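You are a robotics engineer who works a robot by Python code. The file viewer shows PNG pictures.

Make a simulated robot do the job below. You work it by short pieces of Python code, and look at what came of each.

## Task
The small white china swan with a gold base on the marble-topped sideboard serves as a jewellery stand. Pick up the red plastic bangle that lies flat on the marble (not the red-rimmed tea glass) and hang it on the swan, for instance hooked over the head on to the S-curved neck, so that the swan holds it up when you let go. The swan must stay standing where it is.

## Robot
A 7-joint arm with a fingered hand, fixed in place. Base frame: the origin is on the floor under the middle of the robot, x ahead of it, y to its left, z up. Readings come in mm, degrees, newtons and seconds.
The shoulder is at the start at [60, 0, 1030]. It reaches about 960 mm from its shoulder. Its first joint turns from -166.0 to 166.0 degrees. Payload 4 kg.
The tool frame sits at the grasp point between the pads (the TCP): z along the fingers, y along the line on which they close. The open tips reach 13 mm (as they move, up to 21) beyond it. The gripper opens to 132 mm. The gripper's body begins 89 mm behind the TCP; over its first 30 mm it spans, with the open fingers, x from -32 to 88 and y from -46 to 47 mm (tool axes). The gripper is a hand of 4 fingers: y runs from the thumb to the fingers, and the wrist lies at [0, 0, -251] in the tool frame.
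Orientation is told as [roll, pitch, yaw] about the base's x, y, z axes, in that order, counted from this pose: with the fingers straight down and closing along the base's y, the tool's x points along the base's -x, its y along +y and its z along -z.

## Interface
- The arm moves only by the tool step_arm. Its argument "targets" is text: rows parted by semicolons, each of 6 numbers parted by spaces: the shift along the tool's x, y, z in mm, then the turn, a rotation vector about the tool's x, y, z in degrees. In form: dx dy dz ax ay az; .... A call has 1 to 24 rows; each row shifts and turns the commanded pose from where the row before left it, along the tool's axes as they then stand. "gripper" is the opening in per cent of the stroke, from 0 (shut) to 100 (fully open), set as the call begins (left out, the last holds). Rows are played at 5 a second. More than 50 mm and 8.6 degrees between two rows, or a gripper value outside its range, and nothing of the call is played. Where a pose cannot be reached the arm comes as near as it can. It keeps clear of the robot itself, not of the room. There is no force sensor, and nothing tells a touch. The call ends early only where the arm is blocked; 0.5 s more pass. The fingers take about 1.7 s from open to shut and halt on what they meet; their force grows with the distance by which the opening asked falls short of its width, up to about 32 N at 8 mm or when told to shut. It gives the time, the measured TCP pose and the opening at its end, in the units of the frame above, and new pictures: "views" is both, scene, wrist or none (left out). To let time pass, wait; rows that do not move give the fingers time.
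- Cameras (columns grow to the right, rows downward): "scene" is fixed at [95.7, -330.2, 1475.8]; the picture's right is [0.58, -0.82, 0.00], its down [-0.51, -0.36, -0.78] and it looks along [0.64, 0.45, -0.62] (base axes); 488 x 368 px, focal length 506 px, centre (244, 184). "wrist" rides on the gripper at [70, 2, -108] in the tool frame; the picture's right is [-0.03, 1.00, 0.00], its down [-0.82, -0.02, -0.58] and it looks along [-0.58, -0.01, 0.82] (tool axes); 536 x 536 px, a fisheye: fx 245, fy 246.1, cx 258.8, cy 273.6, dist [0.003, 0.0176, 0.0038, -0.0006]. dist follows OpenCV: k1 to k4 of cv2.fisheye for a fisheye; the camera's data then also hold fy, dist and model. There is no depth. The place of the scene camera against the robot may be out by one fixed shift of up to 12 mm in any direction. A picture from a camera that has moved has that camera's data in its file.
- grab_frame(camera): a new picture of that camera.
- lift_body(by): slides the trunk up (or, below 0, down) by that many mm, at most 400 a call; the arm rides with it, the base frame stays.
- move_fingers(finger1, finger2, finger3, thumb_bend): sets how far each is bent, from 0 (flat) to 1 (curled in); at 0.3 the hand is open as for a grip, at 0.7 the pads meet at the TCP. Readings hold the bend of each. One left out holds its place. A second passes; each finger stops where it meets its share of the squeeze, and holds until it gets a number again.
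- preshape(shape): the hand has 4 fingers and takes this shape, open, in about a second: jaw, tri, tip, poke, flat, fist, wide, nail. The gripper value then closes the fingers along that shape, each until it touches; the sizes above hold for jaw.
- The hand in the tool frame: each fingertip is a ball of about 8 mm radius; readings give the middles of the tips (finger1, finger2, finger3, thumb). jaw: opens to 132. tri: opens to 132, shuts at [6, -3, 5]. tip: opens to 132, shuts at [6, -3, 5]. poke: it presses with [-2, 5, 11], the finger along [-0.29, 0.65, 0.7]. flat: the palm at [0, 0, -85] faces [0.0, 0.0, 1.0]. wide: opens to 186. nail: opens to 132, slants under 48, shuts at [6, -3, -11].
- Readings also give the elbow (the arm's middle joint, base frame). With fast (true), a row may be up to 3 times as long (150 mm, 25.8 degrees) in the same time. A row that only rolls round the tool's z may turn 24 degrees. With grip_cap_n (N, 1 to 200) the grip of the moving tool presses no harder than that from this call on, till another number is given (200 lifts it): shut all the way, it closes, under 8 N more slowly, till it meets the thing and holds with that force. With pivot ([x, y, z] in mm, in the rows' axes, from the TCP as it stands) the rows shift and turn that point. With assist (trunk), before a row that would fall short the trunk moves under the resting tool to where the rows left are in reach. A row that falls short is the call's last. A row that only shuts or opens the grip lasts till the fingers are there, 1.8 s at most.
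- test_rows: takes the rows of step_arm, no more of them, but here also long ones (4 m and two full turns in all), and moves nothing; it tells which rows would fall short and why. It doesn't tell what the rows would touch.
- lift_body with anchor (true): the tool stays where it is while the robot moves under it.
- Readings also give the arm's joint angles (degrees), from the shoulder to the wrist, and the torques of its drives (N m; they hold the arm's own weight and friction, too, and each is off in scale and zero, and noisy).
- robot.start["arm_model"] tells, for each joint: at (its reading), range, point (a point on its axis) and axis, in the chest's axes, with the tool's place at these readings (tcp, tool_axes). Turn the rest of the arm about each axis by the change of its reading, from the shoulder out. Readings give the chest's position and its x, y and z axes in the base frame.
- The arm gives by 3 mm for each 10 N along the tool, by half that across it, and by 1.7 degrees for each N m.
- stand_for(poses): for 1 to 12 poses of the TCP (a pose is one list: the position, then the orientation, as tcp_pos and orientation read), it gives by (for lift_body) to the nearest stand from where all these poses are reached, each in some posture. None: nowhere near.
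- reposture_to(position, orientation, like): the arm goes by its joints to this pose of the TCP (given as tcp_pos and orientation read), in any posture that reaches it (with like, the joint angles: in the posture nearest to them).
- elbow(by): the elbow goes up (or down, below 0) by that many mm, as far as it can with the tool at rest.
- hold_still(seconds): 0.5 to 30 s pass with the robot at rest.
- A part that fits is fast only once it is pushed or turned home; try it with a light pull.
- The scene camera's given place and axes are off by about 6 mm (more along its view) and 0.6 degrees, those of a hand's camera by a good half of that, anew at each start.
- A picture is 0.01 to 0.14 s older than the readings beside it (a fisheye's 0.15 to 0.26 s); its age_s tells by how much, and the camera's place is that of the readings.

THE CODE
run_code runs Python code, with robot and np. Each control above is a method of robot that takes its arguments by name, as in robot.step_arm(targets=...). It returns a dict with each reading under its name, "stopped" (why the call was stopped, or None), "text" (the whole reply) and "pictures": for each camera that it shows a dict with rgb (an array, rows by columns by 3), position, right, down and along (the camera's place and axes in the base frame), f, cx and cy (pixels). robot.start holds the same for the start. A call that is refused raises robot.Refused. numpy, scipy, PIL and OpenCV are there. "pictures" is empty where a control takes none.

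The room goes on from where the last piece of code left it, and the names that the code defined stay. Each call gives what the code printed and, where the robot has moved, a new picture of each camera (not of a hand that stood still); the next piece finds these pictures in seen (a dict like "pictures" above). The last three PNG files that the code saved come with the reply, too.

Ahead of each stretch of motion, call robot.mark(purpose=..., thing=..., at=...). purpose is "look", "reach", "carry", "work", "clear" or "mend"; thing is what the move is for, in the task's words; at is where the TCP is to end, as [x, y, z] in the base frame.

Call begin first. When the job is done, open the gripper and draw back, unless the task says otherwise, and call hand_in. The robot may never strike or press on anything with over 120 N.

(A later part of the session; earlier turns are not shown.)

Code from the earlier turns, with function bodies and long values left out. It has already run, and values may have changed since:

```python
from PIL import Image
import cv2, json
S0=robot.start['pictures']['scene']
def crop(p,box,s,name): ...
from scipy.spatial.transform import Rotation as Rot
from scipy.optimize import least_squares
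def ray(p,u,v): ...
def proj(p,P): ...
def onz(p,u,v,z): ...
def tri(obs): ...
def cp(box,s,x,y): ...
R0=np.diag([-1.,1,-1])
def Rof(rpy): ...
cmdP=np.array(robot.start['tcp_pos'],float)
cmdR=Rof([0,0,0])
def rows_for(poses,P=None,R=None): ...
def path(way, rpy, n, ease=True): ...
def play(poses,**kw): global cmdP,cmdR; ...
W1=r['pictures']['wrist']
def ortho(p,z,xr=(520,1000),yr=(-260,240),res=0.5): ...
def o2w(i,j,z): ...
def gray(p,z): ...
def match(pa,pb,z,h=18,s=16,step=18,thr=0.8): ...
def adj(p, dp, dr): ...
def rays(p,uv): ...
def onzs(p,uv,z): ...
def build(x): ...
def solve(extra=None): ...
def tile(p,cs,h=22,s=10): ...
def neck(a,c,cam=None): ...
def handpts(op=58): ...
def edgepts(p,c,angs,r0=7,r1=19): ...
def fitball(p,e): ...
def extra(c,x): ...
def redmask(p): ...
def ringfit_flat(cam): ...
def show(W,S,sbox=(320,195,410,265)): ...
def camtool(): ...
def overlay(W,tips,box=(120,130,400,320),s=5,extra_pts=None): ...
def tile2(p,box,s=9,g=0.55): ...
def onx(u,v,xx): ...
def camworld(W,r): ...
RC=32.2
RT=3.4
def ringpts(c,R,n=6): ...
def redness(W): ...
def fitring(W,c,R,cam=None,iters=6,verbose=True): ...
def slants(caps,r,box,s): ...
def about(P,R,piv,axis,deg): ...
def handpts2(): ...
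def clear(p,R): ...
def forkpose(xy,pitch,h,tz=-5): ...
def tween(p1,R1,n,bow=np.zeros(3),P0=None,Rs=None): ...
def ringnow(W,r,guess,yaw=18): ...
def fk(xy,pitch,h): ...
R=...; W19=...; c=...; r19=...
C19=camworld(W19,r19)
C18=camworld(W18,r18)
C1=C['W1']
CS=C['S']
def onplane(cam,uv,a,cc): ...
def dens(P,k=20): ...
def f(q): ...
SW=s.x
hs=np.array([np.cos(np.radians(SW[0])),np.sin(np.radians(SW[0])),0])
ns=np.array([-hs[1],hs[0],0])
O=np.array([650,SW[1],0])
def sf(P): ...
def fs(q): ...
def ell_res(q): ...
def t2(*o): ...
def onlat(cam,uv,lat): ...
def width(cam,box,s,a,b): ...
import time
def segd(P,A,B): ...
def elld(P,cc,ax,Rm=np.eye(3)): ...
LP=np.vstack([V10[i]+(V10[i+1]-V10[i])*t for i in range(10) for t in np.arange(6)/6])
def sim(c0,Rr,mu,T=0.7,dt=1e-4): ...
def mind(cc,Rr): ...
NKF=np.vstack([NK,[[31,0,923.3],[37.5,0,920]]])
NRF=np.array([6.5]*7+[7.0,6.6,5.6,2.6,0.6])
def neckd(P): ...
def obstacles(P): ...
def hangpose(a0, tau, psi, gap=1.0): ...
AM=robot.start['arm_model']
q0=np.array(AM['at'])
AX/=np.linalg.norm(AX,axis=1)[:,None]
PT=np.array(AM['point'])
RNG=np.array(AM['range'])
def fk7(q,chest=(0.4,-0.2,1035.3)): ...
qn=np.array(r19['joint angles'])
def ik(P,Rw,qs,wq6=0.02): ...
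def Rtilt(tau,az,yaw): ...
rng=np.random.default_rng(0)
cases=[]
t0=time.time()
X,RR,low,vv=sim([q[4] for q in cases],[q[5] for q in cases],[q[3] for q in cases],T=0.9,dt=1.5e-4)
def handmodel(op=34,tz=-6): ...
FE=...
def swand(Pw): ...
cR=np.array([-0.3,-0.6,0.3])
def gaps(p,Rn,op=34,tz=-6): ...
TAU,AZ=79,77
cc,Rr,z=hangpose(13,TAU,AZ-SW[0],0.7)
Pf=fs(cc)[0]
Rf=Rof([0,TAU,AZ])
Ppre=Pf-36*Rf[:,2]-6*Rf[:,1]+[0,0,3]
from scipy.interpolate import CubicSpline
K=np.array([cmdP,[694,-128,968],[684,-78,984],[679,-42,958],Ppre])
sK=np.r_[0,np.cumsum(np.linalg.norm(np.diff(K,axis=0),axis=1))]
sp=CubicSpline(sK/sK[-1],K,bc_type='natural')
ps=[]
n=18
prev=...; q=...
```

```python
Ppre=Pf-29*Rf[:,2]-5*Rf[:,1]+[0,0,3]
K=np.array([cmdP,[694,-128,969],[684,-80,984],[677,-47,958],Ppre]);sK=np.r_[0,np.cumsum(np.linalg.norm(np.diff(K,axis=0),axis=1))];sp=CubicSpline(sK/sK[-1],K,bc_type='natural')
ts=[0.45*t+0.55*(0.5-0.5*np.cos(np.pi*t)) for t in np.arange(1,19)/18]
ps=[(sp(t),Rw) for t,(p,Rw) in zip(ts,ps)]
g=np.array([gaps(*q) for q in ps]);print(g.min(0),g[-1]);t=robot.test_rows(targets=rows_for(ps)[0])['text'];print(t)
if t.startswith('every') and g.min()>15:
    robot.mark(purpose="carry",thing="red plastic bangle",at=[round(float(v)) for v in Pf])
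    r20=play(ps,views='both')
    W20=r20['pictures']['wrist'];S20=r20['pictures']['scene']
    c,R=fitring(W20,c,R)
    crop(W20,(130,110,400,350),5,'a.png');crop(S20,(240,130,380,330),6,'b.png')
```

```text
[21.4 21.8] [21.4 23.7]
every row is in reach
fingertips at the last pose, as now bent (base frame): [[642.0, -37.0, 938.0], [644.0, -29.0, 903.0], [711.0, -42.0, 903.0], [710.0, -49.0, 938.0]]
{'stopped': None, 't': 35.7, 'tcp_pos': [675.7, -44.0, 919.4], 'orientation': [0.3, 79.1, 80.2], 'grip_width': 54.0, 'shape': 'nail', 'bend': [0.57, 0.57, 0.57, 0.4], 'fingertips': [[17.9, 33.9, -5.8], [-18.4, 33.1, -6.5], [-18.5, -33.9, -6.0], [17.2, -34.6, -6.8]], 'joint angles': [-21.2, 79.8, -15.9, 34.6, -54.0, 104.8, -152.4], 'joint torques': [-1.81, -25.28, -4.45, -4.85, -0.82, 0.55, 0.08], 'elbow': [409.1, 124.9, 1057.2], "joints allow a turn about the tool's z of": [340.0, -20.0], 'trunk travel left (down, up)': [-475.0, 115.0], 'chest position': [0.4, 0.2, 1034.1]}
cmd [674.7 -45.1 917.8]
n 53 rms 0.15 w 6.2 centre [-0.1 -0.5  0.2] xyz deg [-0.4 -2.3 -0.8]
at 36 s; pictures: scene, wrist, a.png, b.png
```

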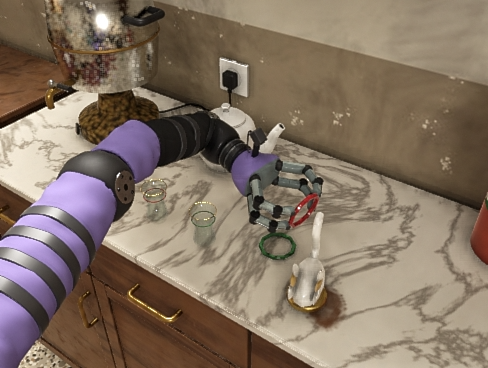

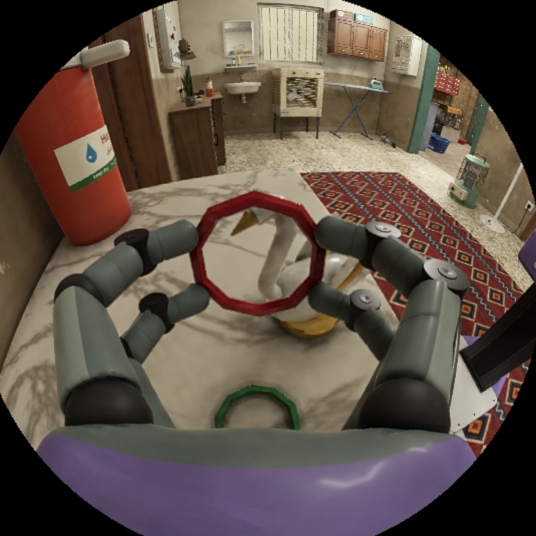

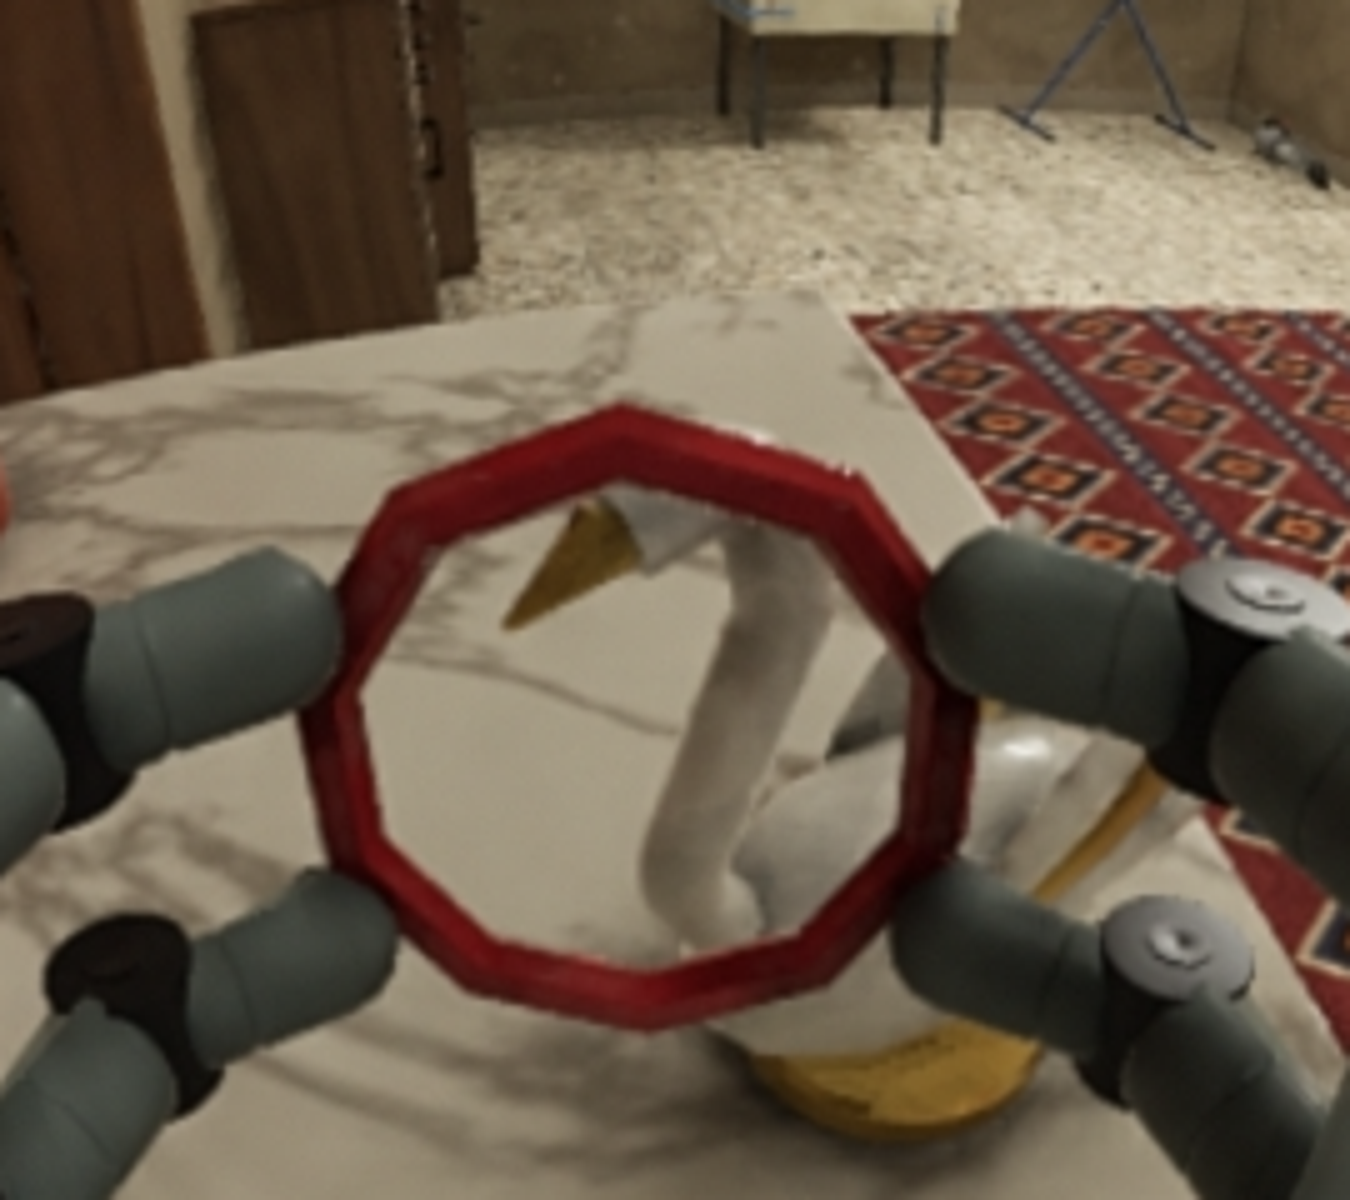

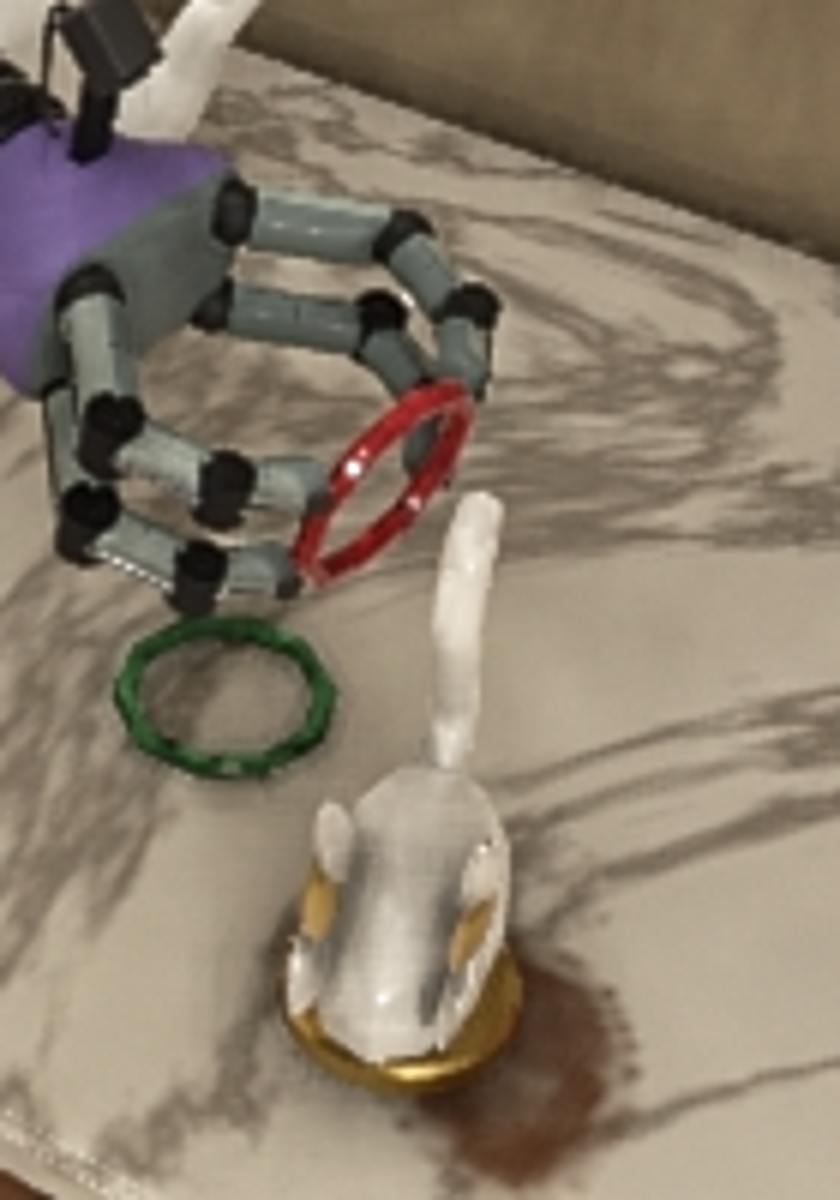

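```python
C20=camworld(W20,r20)
SIL={'20':(C20,(130,110),[(575,507),(540,568),(640,567),(570,601),(652,576),(690,552),(730,600),(705,675),(675,750),(645,830),(640,875),(655,915),(828,570),(831,620),(800,690),(765,780),(735,850),(755,427)]),
'1':(C1,(0,20),[(420,582),(330,565),(225,548),(200,555),(150,590),(110,630),(85,680),(85,735),(110,790),(150,835),(430,664),(330,655),(240,647),(205,668),(185,697),(205,745),(228,785),(225,866),(250,842)]),
'19':(C19,(330,50),[(225,732),(300,731),(370,736),(410,780),(455,845),(476,890),(478,940),(465,990),(143,700),(153,770),(185,808),(250,818),(322,824),(348,870),(360,920)]),
'18':(C18,(390,60),[(478,1030),(520,1150),(560,1195),(720,1275),(605,995),(632,1075),(720,1105)])}
SS=[cp((280,200),9,*q) for q in [(305,180),(290,290),(290,400),(395,140),(372,260),(355,400),(360,106)]]
NK0=np.array([[6,845.5],[12.6,854],[16,863],[7,885.5],[-0.3,904],[2,918.3],[7,927],[15,929.3],[25,926.3],[26,925.8],[38,920]]);R0n=np.array([6.5,6.5,6.5,6.5,6.5,6.6,7,6.6,5.6,4.4,0.3])
def model(q):
    a,cl=q[:2];h=np.array([np.cos(np.radians(a)),np.sin(np.radians(a)),0]);n=np.array([-h[1],h[0],0])
    K=NK0+q[2:24].reshape(-1,2);K[9]=K[8]+[1,-0.5];rr=R0n+q[24:35]
    return O+12*hs+cl*n+(K[:,:1]-12)*h+K[:,1:]*np.array([0,0,1.]),rr,K
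def silres(cam,uv,P,rr,dp=np.zeros(3)):
    D=dens(np.c_[P,rr],12);d=rays(cam,uv);d/=np.linalg.norm(d,axis=1)[:,None];V=D[:,:3]-cam['position']-dp
    return (np.linalg.norm(np.cross(V[None],d[:,None]),axis=2)-D[:,3]).min(1)
def f(q):
    P,rr,K=model(q);out=[]
    for i,(k,(cam,b,pts)) in enumerate(SIL.items()):
        dp=q[35+3*i:38+3*i];out+=[silres(cam,[cp(b,5,*p) for p in pts],P,rr,dp)/0.35,dp/(0.3 if k=='20' else 0.9)]
    dp=q[47:50];out+=[silres(CS,SS,P,rr,dp)/0.8,dp/1.5]
    out.append((proj(C20,P[-1]-q[35:38])[0]-cp((130,110),5,503,631))/0.6);out.append((proj(C1,P[-1]-q[38:41])[0]-cp((0,20),5,277,887))/0.6)
    out+=[q[2:24]/2.5,q[24:35]/0.5,[(q[0]-21)/2.5]]
    return np.concatenate(out)
qq=np.zeros(50);qq[0]=SW[0];s=least_squares(f,qq,diff_step=None);Pm,rr,Km=model(s.x)
print(s.x[:2].round(2),np.sqrt(np.mean(s.fun**2)).round(2));print(np.c_[Km,rr].round(1));print(s.x[35:].reshape(-1,3).round(1));print(Pm.round(1))
def drawneck(cam,W,box,sc_,dp):
    im=np.array(crop(W,box,sc_,'t.png'));im=np.clip(255*(im/255.)**0.8,0,255).astype(np.uint8)
    for p in dens(np.c_[Pm,rr],3):
        u=(proj(cam,p[:3]-dp)[0]-box[:2]+.5)*sc_-.5;d=np.linalg.norm(p[:3]-cam['position']);cv2.circle(im,tuple(int(round(v)) for v in u),max(1,int(p[3]/d*cam['f']*sc_)),(0,255,0),1)
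    return im
Image.fromarray(np.hstack([drawneck(C20,W20,(215,180,315,310),6,s.x[35:38]),drawneck(C1,W1,(5,95,115,225),6,s.x[38:41]),drawneck(C19,W19,(345,160,445,290),6,s.x[41:44])])).save('a.png')
import os;os.remove('t.png')
```

```text
[19.15 -1.39] 0.69
[[ 5.300e+00  8.462e+02  6.700e+00]
 [ 1.460e+01  8.572e+02  6.600e+00]
 [ 1.580e+01  8.640e+02  6.500e+00]
 [ 7.100e+00  8.864e+02  6.600e+00]
 [-4.000e-01  9.038e+02  6.500e+00]
 [ 2.000e+00  9.190e+02  6.700e+00]
 [ 6.000e+00  9.269e+02  6.900e+00]
 [ 1.200e+01  9.291e+02  7.000e+00]
 [ 2.390e+01  9.259e+02  5.800e+00]
 [ 2.490e+01  9.254e+02  4.400e+00]
 [ 3.920e+01  9.176e+02  3.000e-01]]
[[ 0.  -0.   0. ]
 [-0.5  0.1  1. ]
 [ 1.1  0.5 -1.1]
 [-0.3 -0.1 -0.1]
 [-0.5 -0.8 -0.9]]
[[655.3 -81.6 846.2]
 [664.1 -78.5 857.2]
 [665.2 -78.1 864. ]
 [657.  -81.  886.4]
 [649.9 -83.4 903.8]
 [652.1 -82.7 919. ]
 [655.9 -81.3 926.9]
 [661.6 -79.4 929.1]
 [672.8 -75.5 925.9]
 [673.8 -75.1 925.4]
 [687.3 -70.4 917.6]]
at 36 s; pictures: a.png
```

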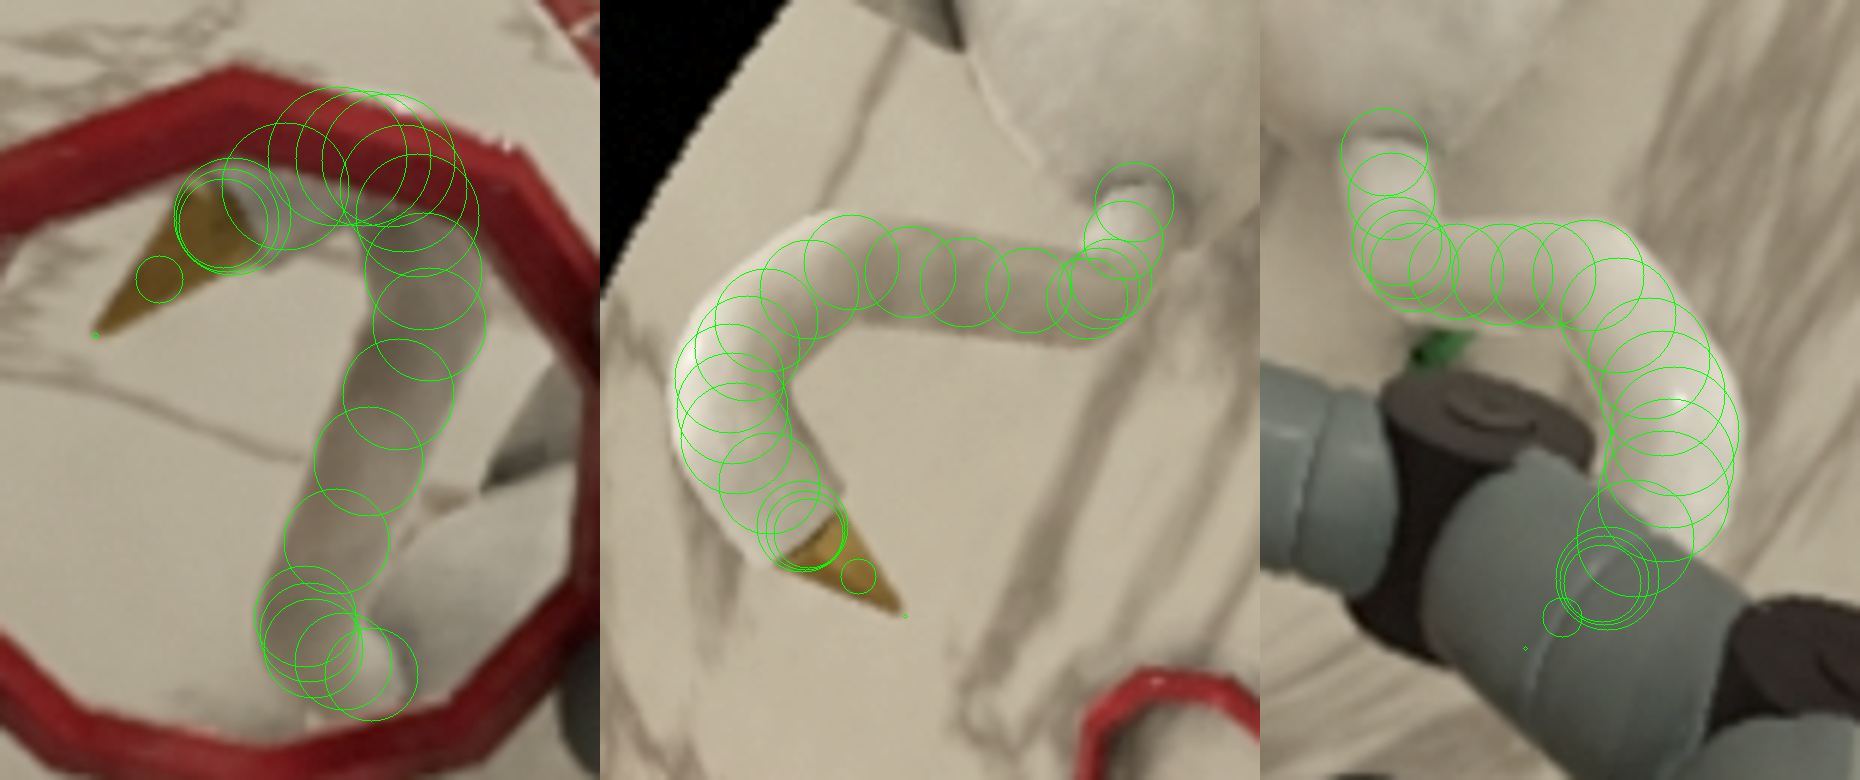

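```python
def setmodel(q):
    global hs,ns,O,NKF,NRF,Pm,rr,Km
    Pm,rr,Km=model(q);a=q[0];h=np.array([np.cos(np.radians(a)),np.sin(np.radians(a)),0]);n=np.array([-h[1],h[0],0])
    return h,n,np.r_[(Pm[7]-Km[7,0]*h)[:2],0]
O_old,hs_old,ns_old=O.copy(),hs.copy(),ns.copy();qfit=s.x.copy()
h2,n2,O2=setmodel(qfit);HEAD=qfit[0]
NKF=np.c_[Km[:,0],np.zeros(len(Km)),Km[:,1]];NRF=rr.copy()
def sf2(P): P=np.atleast_2d(P)-O2;return np.c_[P@h2,P@n2,P[:,2]]
def fs2(q): q=np.atleast_2d(q);return O2+q[:,:1]*h2+q[:,1:2]*n2+q[:,2:3]*np.array([0,0,1.])
def swand(Pw):
    Q=sf(Pw);d=np.minimum(neckd(sf2(Pw))[0],elld(Q,np.array([-34.4,2.2,831.4]),np.array([50,26.5,28.3]))[0])
    for A,B in FE: d=np.minimum(d,segd(Q,A,B)[0]-9)
    return d
cR=np.array([-0.1,-0.5,0.2]);RRg=Rot.from_euler('xyz',[-0.3,-1.4,-0.8],degrees=True).as_matrix()
def gaps(p,Rn,op=34,tz=-6):
    H=handmodel(op,tz);return round(float((swand(p+(LP@RRg.T+cR)@Rn.T)-RT).min()),1),round(float((swand(p+H[:,:3]@Rn.T)-H[:,3]).min()),1)
def tcp_for(a0,lat,zc,Rn): return fs2([a0,lat,zc])[0]-Rn@(cR+RRg@[RC,0,0])
for tau in(74,76,78,80):
  Rn=Rof([0,tau,75.5])
  for lat in(-1,0,1):
    zs=[z for z in np.arange(938,948,0.1) if gaps(tcp_for(12,lat,z,Rn),Rn)[0]>=0]
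    P=tcp_for(12,lat,zs[0] if zs else 945,Rn)+(LP@RRg.T+cR)@Rn.T;dn=swand(P)-RT
    print(tau,lat,round(zs[0],1) if zs else None,'bottom gap',dn[P[:,2]<905].min().round(1),'touch',sf2(P[dn.argmin()]).round(1))
OFF=np.array(r20['tcp_pos'])-cmdP;print(OFF)
Rn=Rof([0,76,75.5]);pT=tcp_for(12,0,945.5,Rn);print(pT,gaps(pT,Rn))
from scipy.optimize import minimize
Pm0=np.array(r20['tcp_pos'])
def mk(b): return tween(pT,Rn,6,np.array(b),Pm0,cmdR)
def cost(b): return -min(gaps(*q)[0] for q in tween(pT,Rn,14,np.array(b),Pm0,cmdR)[:-3])+0.02*np.linalg.norm(b)
best=min(([a,0,z] for a in np.arange(-4,9,1.) for z in np.arange(-8,5,1.)),key=cost);print(best,[gaps(*q) for q in mk(best)])
print(robot.test_rows(targets=rows_for([(p-OFF,Rr) for p,Rr in mk(best)])[0])['text'])
```

```text
74 -1 940.1 bottom gap 9.1 touch [[  9.5   1.  939.2]]
74 0 940.1 bottom gap 9.9 touch [[ 14.8  -1.5 939.1]]
74 1 940.2 bottom gap 10.7 touch [[ 1.480e+01 -5.000e-01  9.392e+02]]
76 -1 940.1 bottom gap 6.9 touch [[  9.5   1.  939.2]]
76 0 940.1 bottom gap 7.7 touch [[ 14.8  -1.5 939.1]]
76 1 940.2 bottom gap 8.5 touch [[ 1.480e+01 -5.000e-01  9.392e+02]]
78 -1 940.1 bottom gap 4.6 touch [[  9.5   1.  939.1]]
78 0 940.1 bottom gap 5.4 touch [[ 14.7  -1.5 939.1]]
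78 1 940.2 bottom gap 6.3 touch [[ 1.470e+01 -5.000e-01  9.392e+02]]
80 -1 940.1 bottom gap 2.4 touch [[9.500e+00 9.000e-01 9.391e+02]]
80 0 940.1 bottom gap 3.2 touch [[ 14.7  -1.6 939. ]]
80 1 940.2 bottom gap 4.1 touch [[ 1.470e+01 -6.000e-01  9.391e+02]]
[0.99240504 1.08336886 1.57493444]
[662.84275664 -70.69032401 914.60458652] (5.2, 10.0)
[np.float64(7.0), 0, np.float64(4.0)] [(23.2, 26.6), (20.4, 23.1), (15.7, 19.0), (10.7, 16.0), (6.9, 13.5), (5.2, 10.0)]
every row is in reach
fingertips at the last pose, as now bent (base frame): [[630.0, -62.0, 933.0], [633.0, -53.0, 899.0], [698.0, -71.0, 898.0], [697.0, -79.0, 933.0]]
at 36 s; pictures: scene, wrist
```

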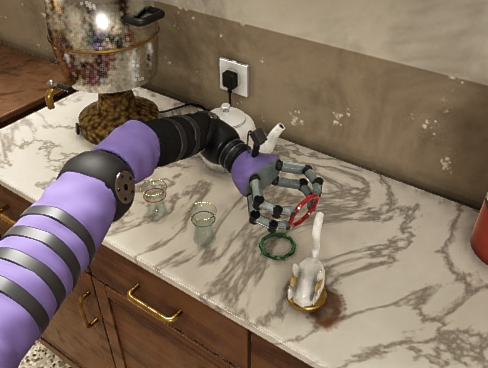

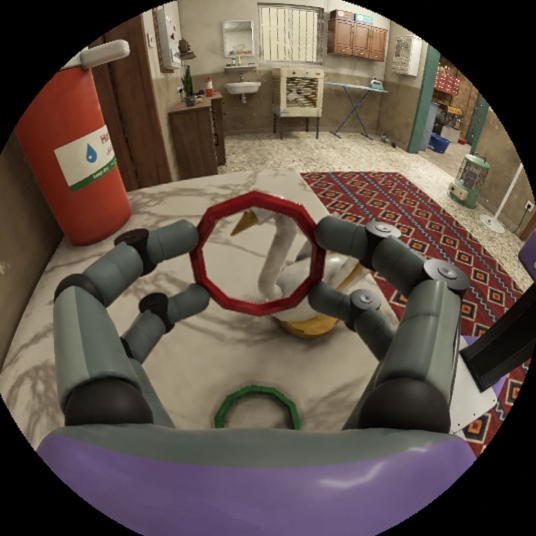

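```python
Rn=Rof([0,79,75.5]);pT=tcp_for(12,0,944.8,Rn)
pp=tween(pT,Rn,7,np.array([3.,0,1]),Pm0,cmdR);print([gaps(*q) for q in pp])
ps=[(p-OFF,Rr) for p,Rr in pp];t=robot.test_rows(targets=rows_for(ps)[0])['text'];print(t)
if t.startswith('every'):
    r21=play(ps,views='both')
    W21=r21['pictures']['wrist'];S21=r21['pictures']['scene'];C21=camworld(W21,r21)
    c,R=fitring(W21,c,R)
    print('want',pT.round(1))
    im=np.array(crop(W21,(180,160,340,330),6,'a.png'));im=np.clip(255*(im/255.)**0.8,0,255).astype(np.uint8)
    Image.fromarray(np.hstack([im,drawneck(C21,W21,(180,160,340,330),6,np.zeros(3))])).save('a.png');os.remove('t.png');crop(S21,(270,170,360,280),9,'b.png')
```

```text
[(22.3, 25.3), (18.9, 22.8), (14.5, 19.7), (10.1, 16.4), (7.2, 12.9), (5.3, 10.7), (4.5, 9.3)]
every row is in reach
fingertips at the last pose, as now bent (base frame): [[630.0, -63.0, 932.0], [633.0, -55.0, 897.0], [697.0, -73.0, 897.0], [697.0, -80.0, 932.0]]
{'stopped': None, 't': 37.3, 'tcp_pos': [661.5, -73.2, 912.7], 'orientation': [1.2, 79.2, 76.8], 'grip_width': 54.2, 'shape': 'nail', 'bend': [0.57, 0.57, 0.57, 0.4], 'fingertips': [[17.4, 33.3, -6.2], [-18.4, 33.1, -6.5], [-18.1, -33.8, -7.2], [18.3, -34.3, -5.6]], 'joint angles': [-18.8, 79.3, -16.0, 37.1, -52.6, 105.3, -150.4], 'joint torques': [-0.92, -24.74, -4.27, -5.11, -0.73, 0.62, 0.02], 'elbow': [413.8, 109.6, 1062.9], "joints allow a turn about the tool's z of": [340.0, -20.0], 'trunk travel left (down, up)': [-475.0, 115.0], 'chest position': [0.5, 0.1, 1034.0]}
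cmd [661.4 -73.4 911.9]
n 48 rms 0.13 w 6.2 centre [-0.2 -0.4  0.5] xyz deg [-0.  -3.5 -1. ]
want [662.4 -72.3 913.5]
at 37 s; pictures: scene, wrist, a.png, b.png
```

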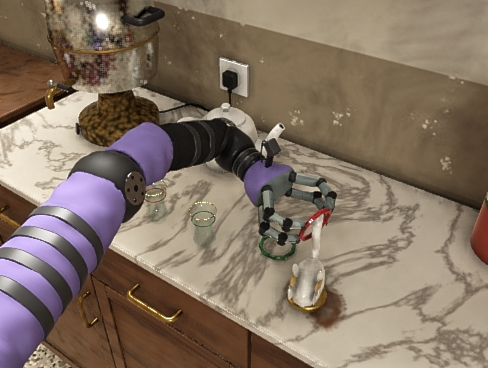

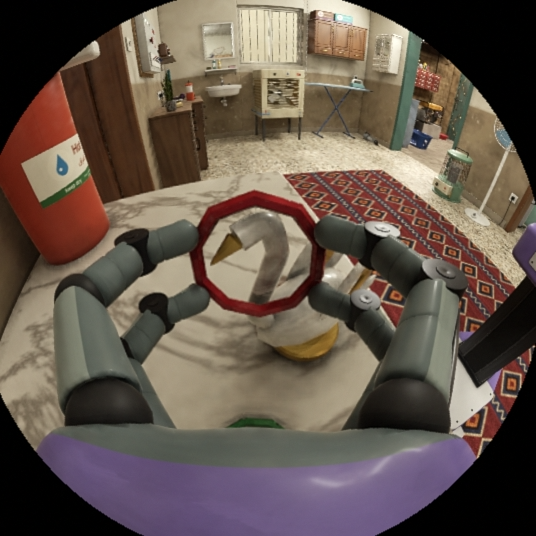

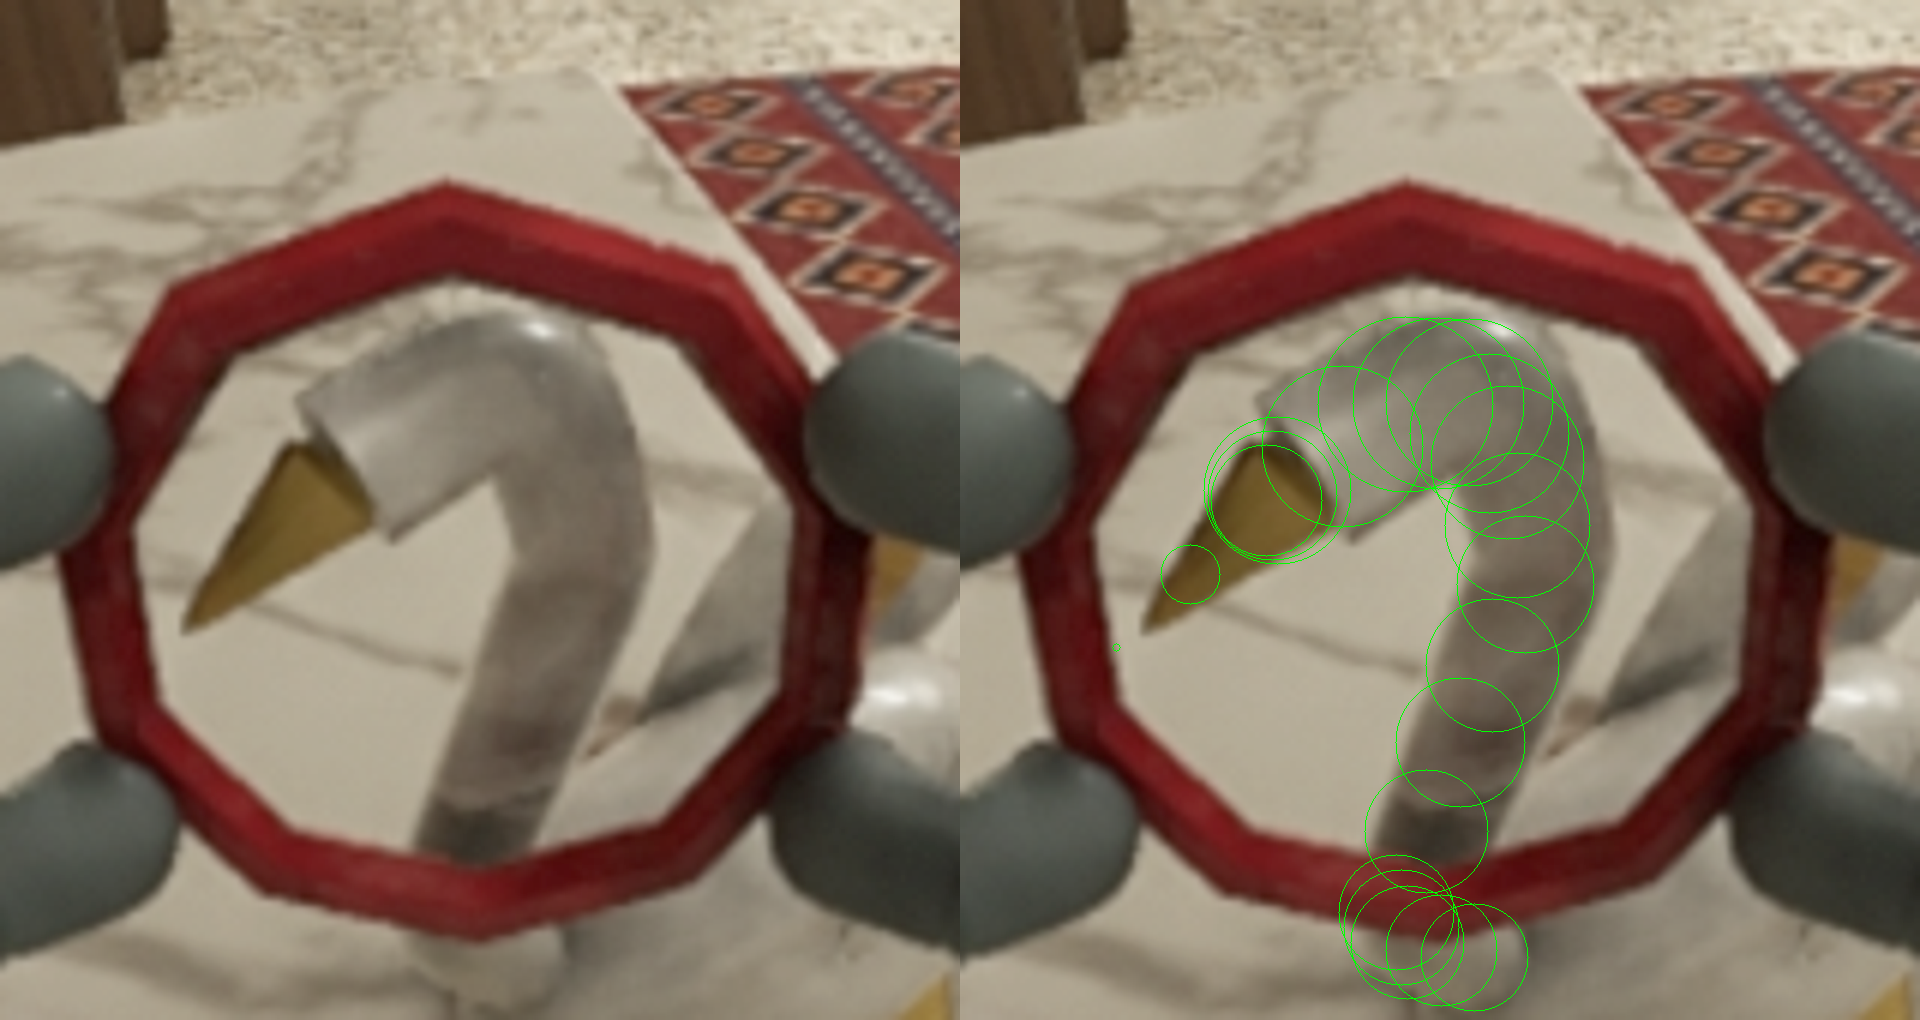

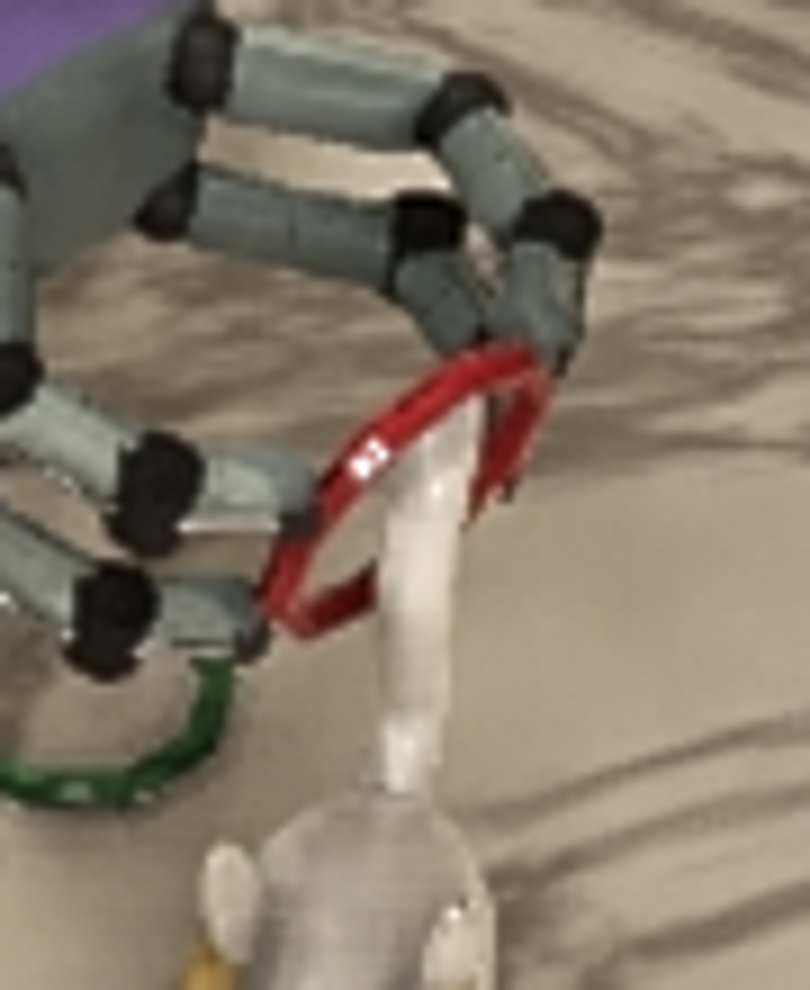

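```python
W21b=robot.grab_frame(camera='wrist')['pictures']['wrist'];S21b=robot.grab_frame(camera='scene')['pictures']['scene']
def shift(a,b,box):
    A=a['rgb'][box[1]:box[3],box[0]:box[2]].mean(2).astype(np.float32);B=b['rgb'][box[1]:box[3],box[0]:box[2]].mean(2).astype(np.float32)
    w=np.eye(2,3,dtype=np.float32);cc_,w=cv2.findTransformECC(A,B,w,cv2.MOTION_TRANSLATION);return w[:,2].round(2),round(cc_,3)
print('swan body',shift(S0,S21b,(287,255,330,315)),'wrist again',shift(W21,W21b,(215,212,295,290)))
SIL['21']=(C21,(180,160),[(330,382),(365,361),(400,338),(450,316),(510,305),(560,312),(595,335),(620,380),(640,450),(653,540),(645,590),(605,690),(565,780),(535,835),(420,525),(455,503),(512,555),(490,625),(455,720),(420,820),(240,537),(280,578)])
SC={'21':6}
NK0=np.array([[6,845.5],[14,856],[16,863],[7,885.5],[-0.3,904],[1.5,917],[5,926],[12,929.3],[22,926.3],[23,925.8],[38,918]]);R0n=np.array([6.5,6.5,6.5,6.5,6.5,6.6,6.9,7,6.6,4.6,0.3])
def f(q):
    P,rr,K=model(q);out=[]
    for i,(k,(cam,b,pts)) in enumerate(SIL.items()):
        dp=q[35+3*i:38+3*i];out+=[silres(cam,[cp(b,SC.get(k,5),*p) for p in pts],P,rr,dp)/(0.25 if k=='21' else 0.4),dp/0.9]
    dp=q[50:53];out+=[silres(CS,SS,P,rr,dp)/0.8,dp/1.2]
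    out.append((proj(C20,P[-1]-q[35:38])[0]-cp((130,110),5,503,631))/0.8);out.append((proj(C1,P[-1]-q[38:41])[0]-cp((0,20),5,277,887))/0.8);out.append((proj(C21,P[-1]-q[47:50])[0]-cp((180,160),6,183,635))/0.6)
    out+=[q[2:24]/2.5,q[24:35]/0.5,[(q[0]-20)/2.5]]
    return np.concatenate(out)
qq=np.zeros(53);qq[0]=19.5;s=least_squares(f,qq,loss='soft_l1');qfit=s.x
h2,n2,O2=setmodel(qfit);NKF=np.c_[Km[:,0],np.zeros(len(Km)),Km[:,1]];NRF=rr.copy()
np.set_printoptions(suppress=True);print(qfit[:2].round(2),np.sqrt(np.mean(s.fun**2)).round(2));print(np.c_[Km,rr].round(1).tolist());print(qfit[35:].reshape(-1,3).round(1).tolist())
dp21=qfit[47:50];Rt=Rof(r21['orientation']);Pt=np.array(r21['tcp_pos'])+dp21
rc_=Pt+Rt@c;Rr_=Rt@R;P=rc_+LP@Rr_.T;dn=swand(P)-RT
print('top corner',sf2(P[0]).round(1),'bottom corner',sf2(P[30]).round(1),'gap top',dn[P[:,2]>925].min().round(1),'gap bottom',dn[P[:,2]<905].min().round(1),'normal',(-Rr_[:,2]@np.c_[h2,n2,[0,0,1]]).round(2))
im=np.array(crop(S21b,(280,195,345,265),14,'b.png'))
for pts,col in((P,(0,255,255)),(dens(Pm,5)-qfit[50:53],(0,255,0))):
    for u in (proj(CS,pts)-[280,195]+.5)*14-.5: cv2.circle(im,tuple(int(v) for v in u),2,col,-1)
Image.fromarray(im).save('b.png')
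Image.fromarray(drawneck(C21,W21,(195,190,315,320),8,dp21)).save('a.png');os.remove('t.png')
```

```text
swan body (array([0.08, 0.18], dtype=float32), 0.971) wrist again (array([-0.  ,  0.01], dtype=float32), 1.0)
[19.47 -1.53] 0.68
[[5.2, 845.9, 6.6], [14.5, 857.7, 6.6], [15.6, 864.4, 6.3], [7.5, 884.5, 6.4], [-0.9, 905.5, 6.5], [1.4, 917.2, 6.5], [5.3, 926.9, 7.0], [11.9, 928.9, 6.8], [22.0, 926.8, 6.4], [23.0, 926.3, 4.5], [38.8, 917.7, 0.4]]
[[-0.3, -0.2, 0.1], [-0.7, -0.1, 0.9], [0.9, 0.2, -0.9], [-0.5, 0.0, -0.3], [1.8, 0.6, 0.1], [-0.3, -0.9, -0.8]]
top corner [[ 12.1  -1.6 943.7]] bottom corner [[ 19.8  12.4 881.3]] gap top 3.8 gap bottom 6.3 normal [0.54 0.8  0.25]
at 37 s; pictures: b.png, a.png
```

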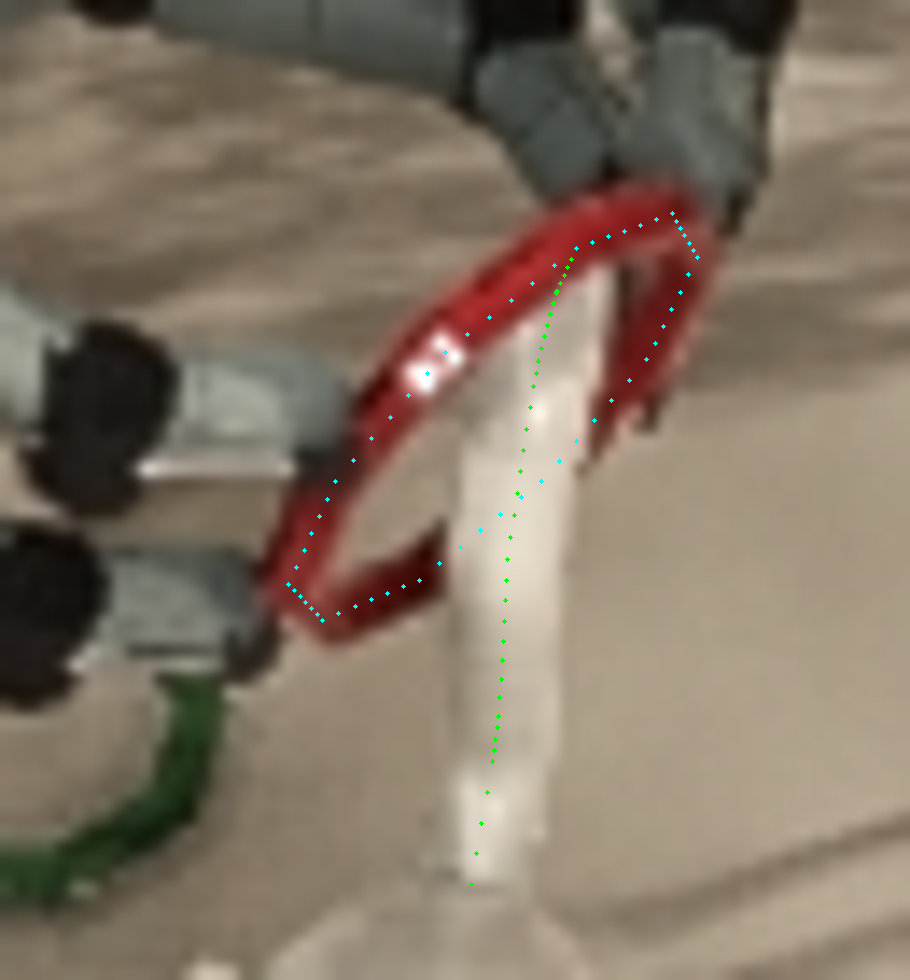

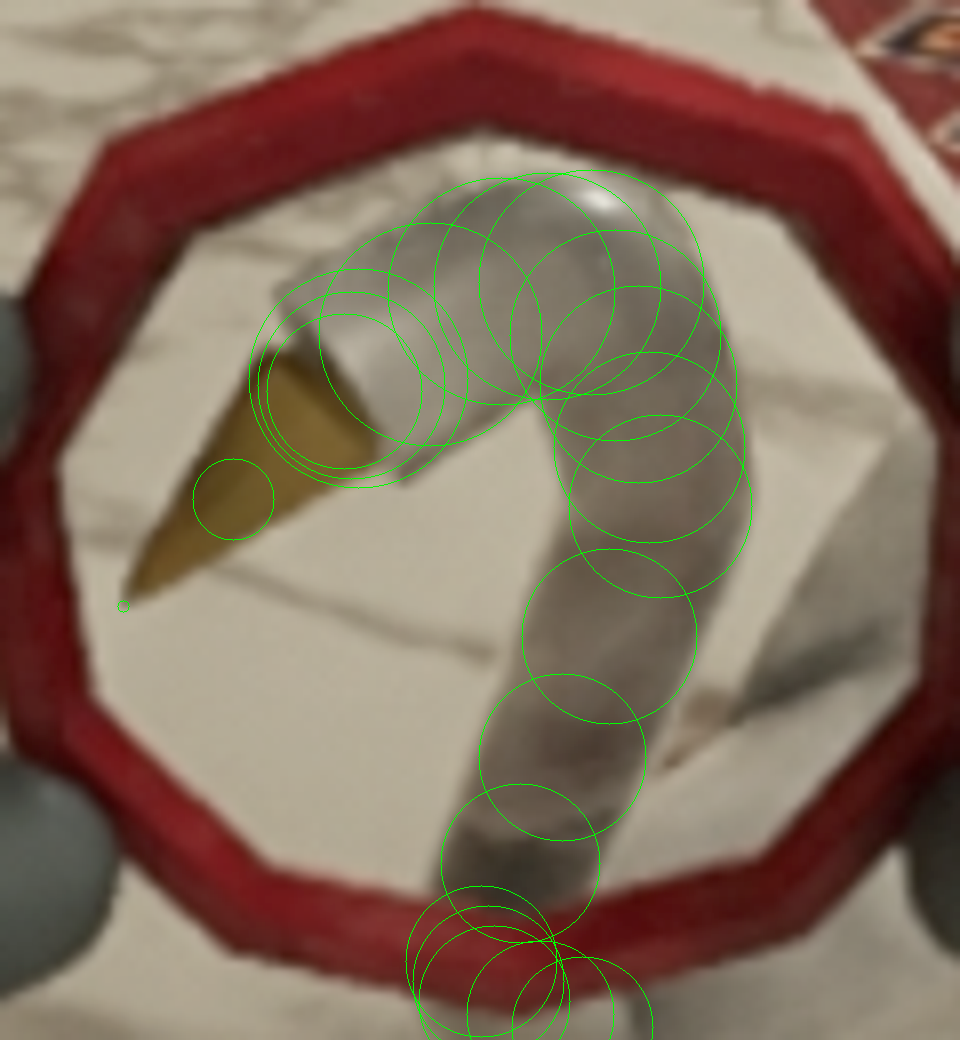

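```python
top=cmdP+cmdR@[RC,0,0]
d=1.0*n2-0.2*h2+np.array([0,0,-3.3]);ps=[]
for t in(0.4,0.8,1.0):
    p,Rr=about(cmdP,cmdR,top,np.array([-np.sin(np.radians(75.5)),np.cos(np.radians(75.5)),0]),1.5*t);ps.append((p+d*t,Rr))
print(Rot.from_matrix(ps[-1][1]@R0).as_euler('xyz',degrees=True).round(1))
r22=play(ps+[ps[-1]],views='both')
W22=r22['pictures']['wrist'];S22=r22['pictures']['scene'];C22=camworld(W22,r22)
c,R=fitring(W22,c,R)
im=np.array(crop(W22,(180,160,340,330),6,'a.png'));im=np.clip(255*(im/255.)**0.8,0,255).astype(np.uint8)
Image.fromarray(np.hstack([im,drawneck(C22,W22,(180,160,340,330),6,np.zeros(3))])).save('a.png');os.remove('t.png');crop(S22,(280,195,345,265),14,'b.png')
print('swan body',shift(S0,S22,(287,260,330,315)))
```

```text
[-0.  80.5 75.5]
{'stopped': None, 't': 38.2, 'tcp_pos': [661.0, -72.6, 910.8], 'orientation': [0.0, 80.3, 75.5], 'grip_width': 54.2, 'shape': 'nail', 'bend': [0.57, 0.57, 0.57, 0.4], 'fingertips': [[17.4, 33.3, -6.2], [-18.4, 33.1, -6.5], [-18.1, -33.8, -7.2], [18.3, -34.3, -5.6]], 'joint angles': [-19.0, 80.3, -16.5, 36.5, -53.1, 105.8, -150.2], 'joint torques': [-1.38, -24.37, -4.47, -4.94, -0.74, 0.67, -0.04], 'elbow': [410.6, 110.6, 1056.5], "joints allow a turn about the tool's z of": [340.0, -20.0], 'trunk travel left (down, up)': [-475.0, 115.0], 'chest position': [0.6, 0.2, 1034.1]}
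cmd [660.7 -73.3 908.5]
n 48 rms 0.12 w 6.2 centre [-0.2 -0.4  0.5] xyz deg [-0.  -3.7 -0.8]
swan body (array([0.09, 0.12], dtype=float32), 0.978)
at 38 s; pictures: scene, wrist, a.png, b.png
```

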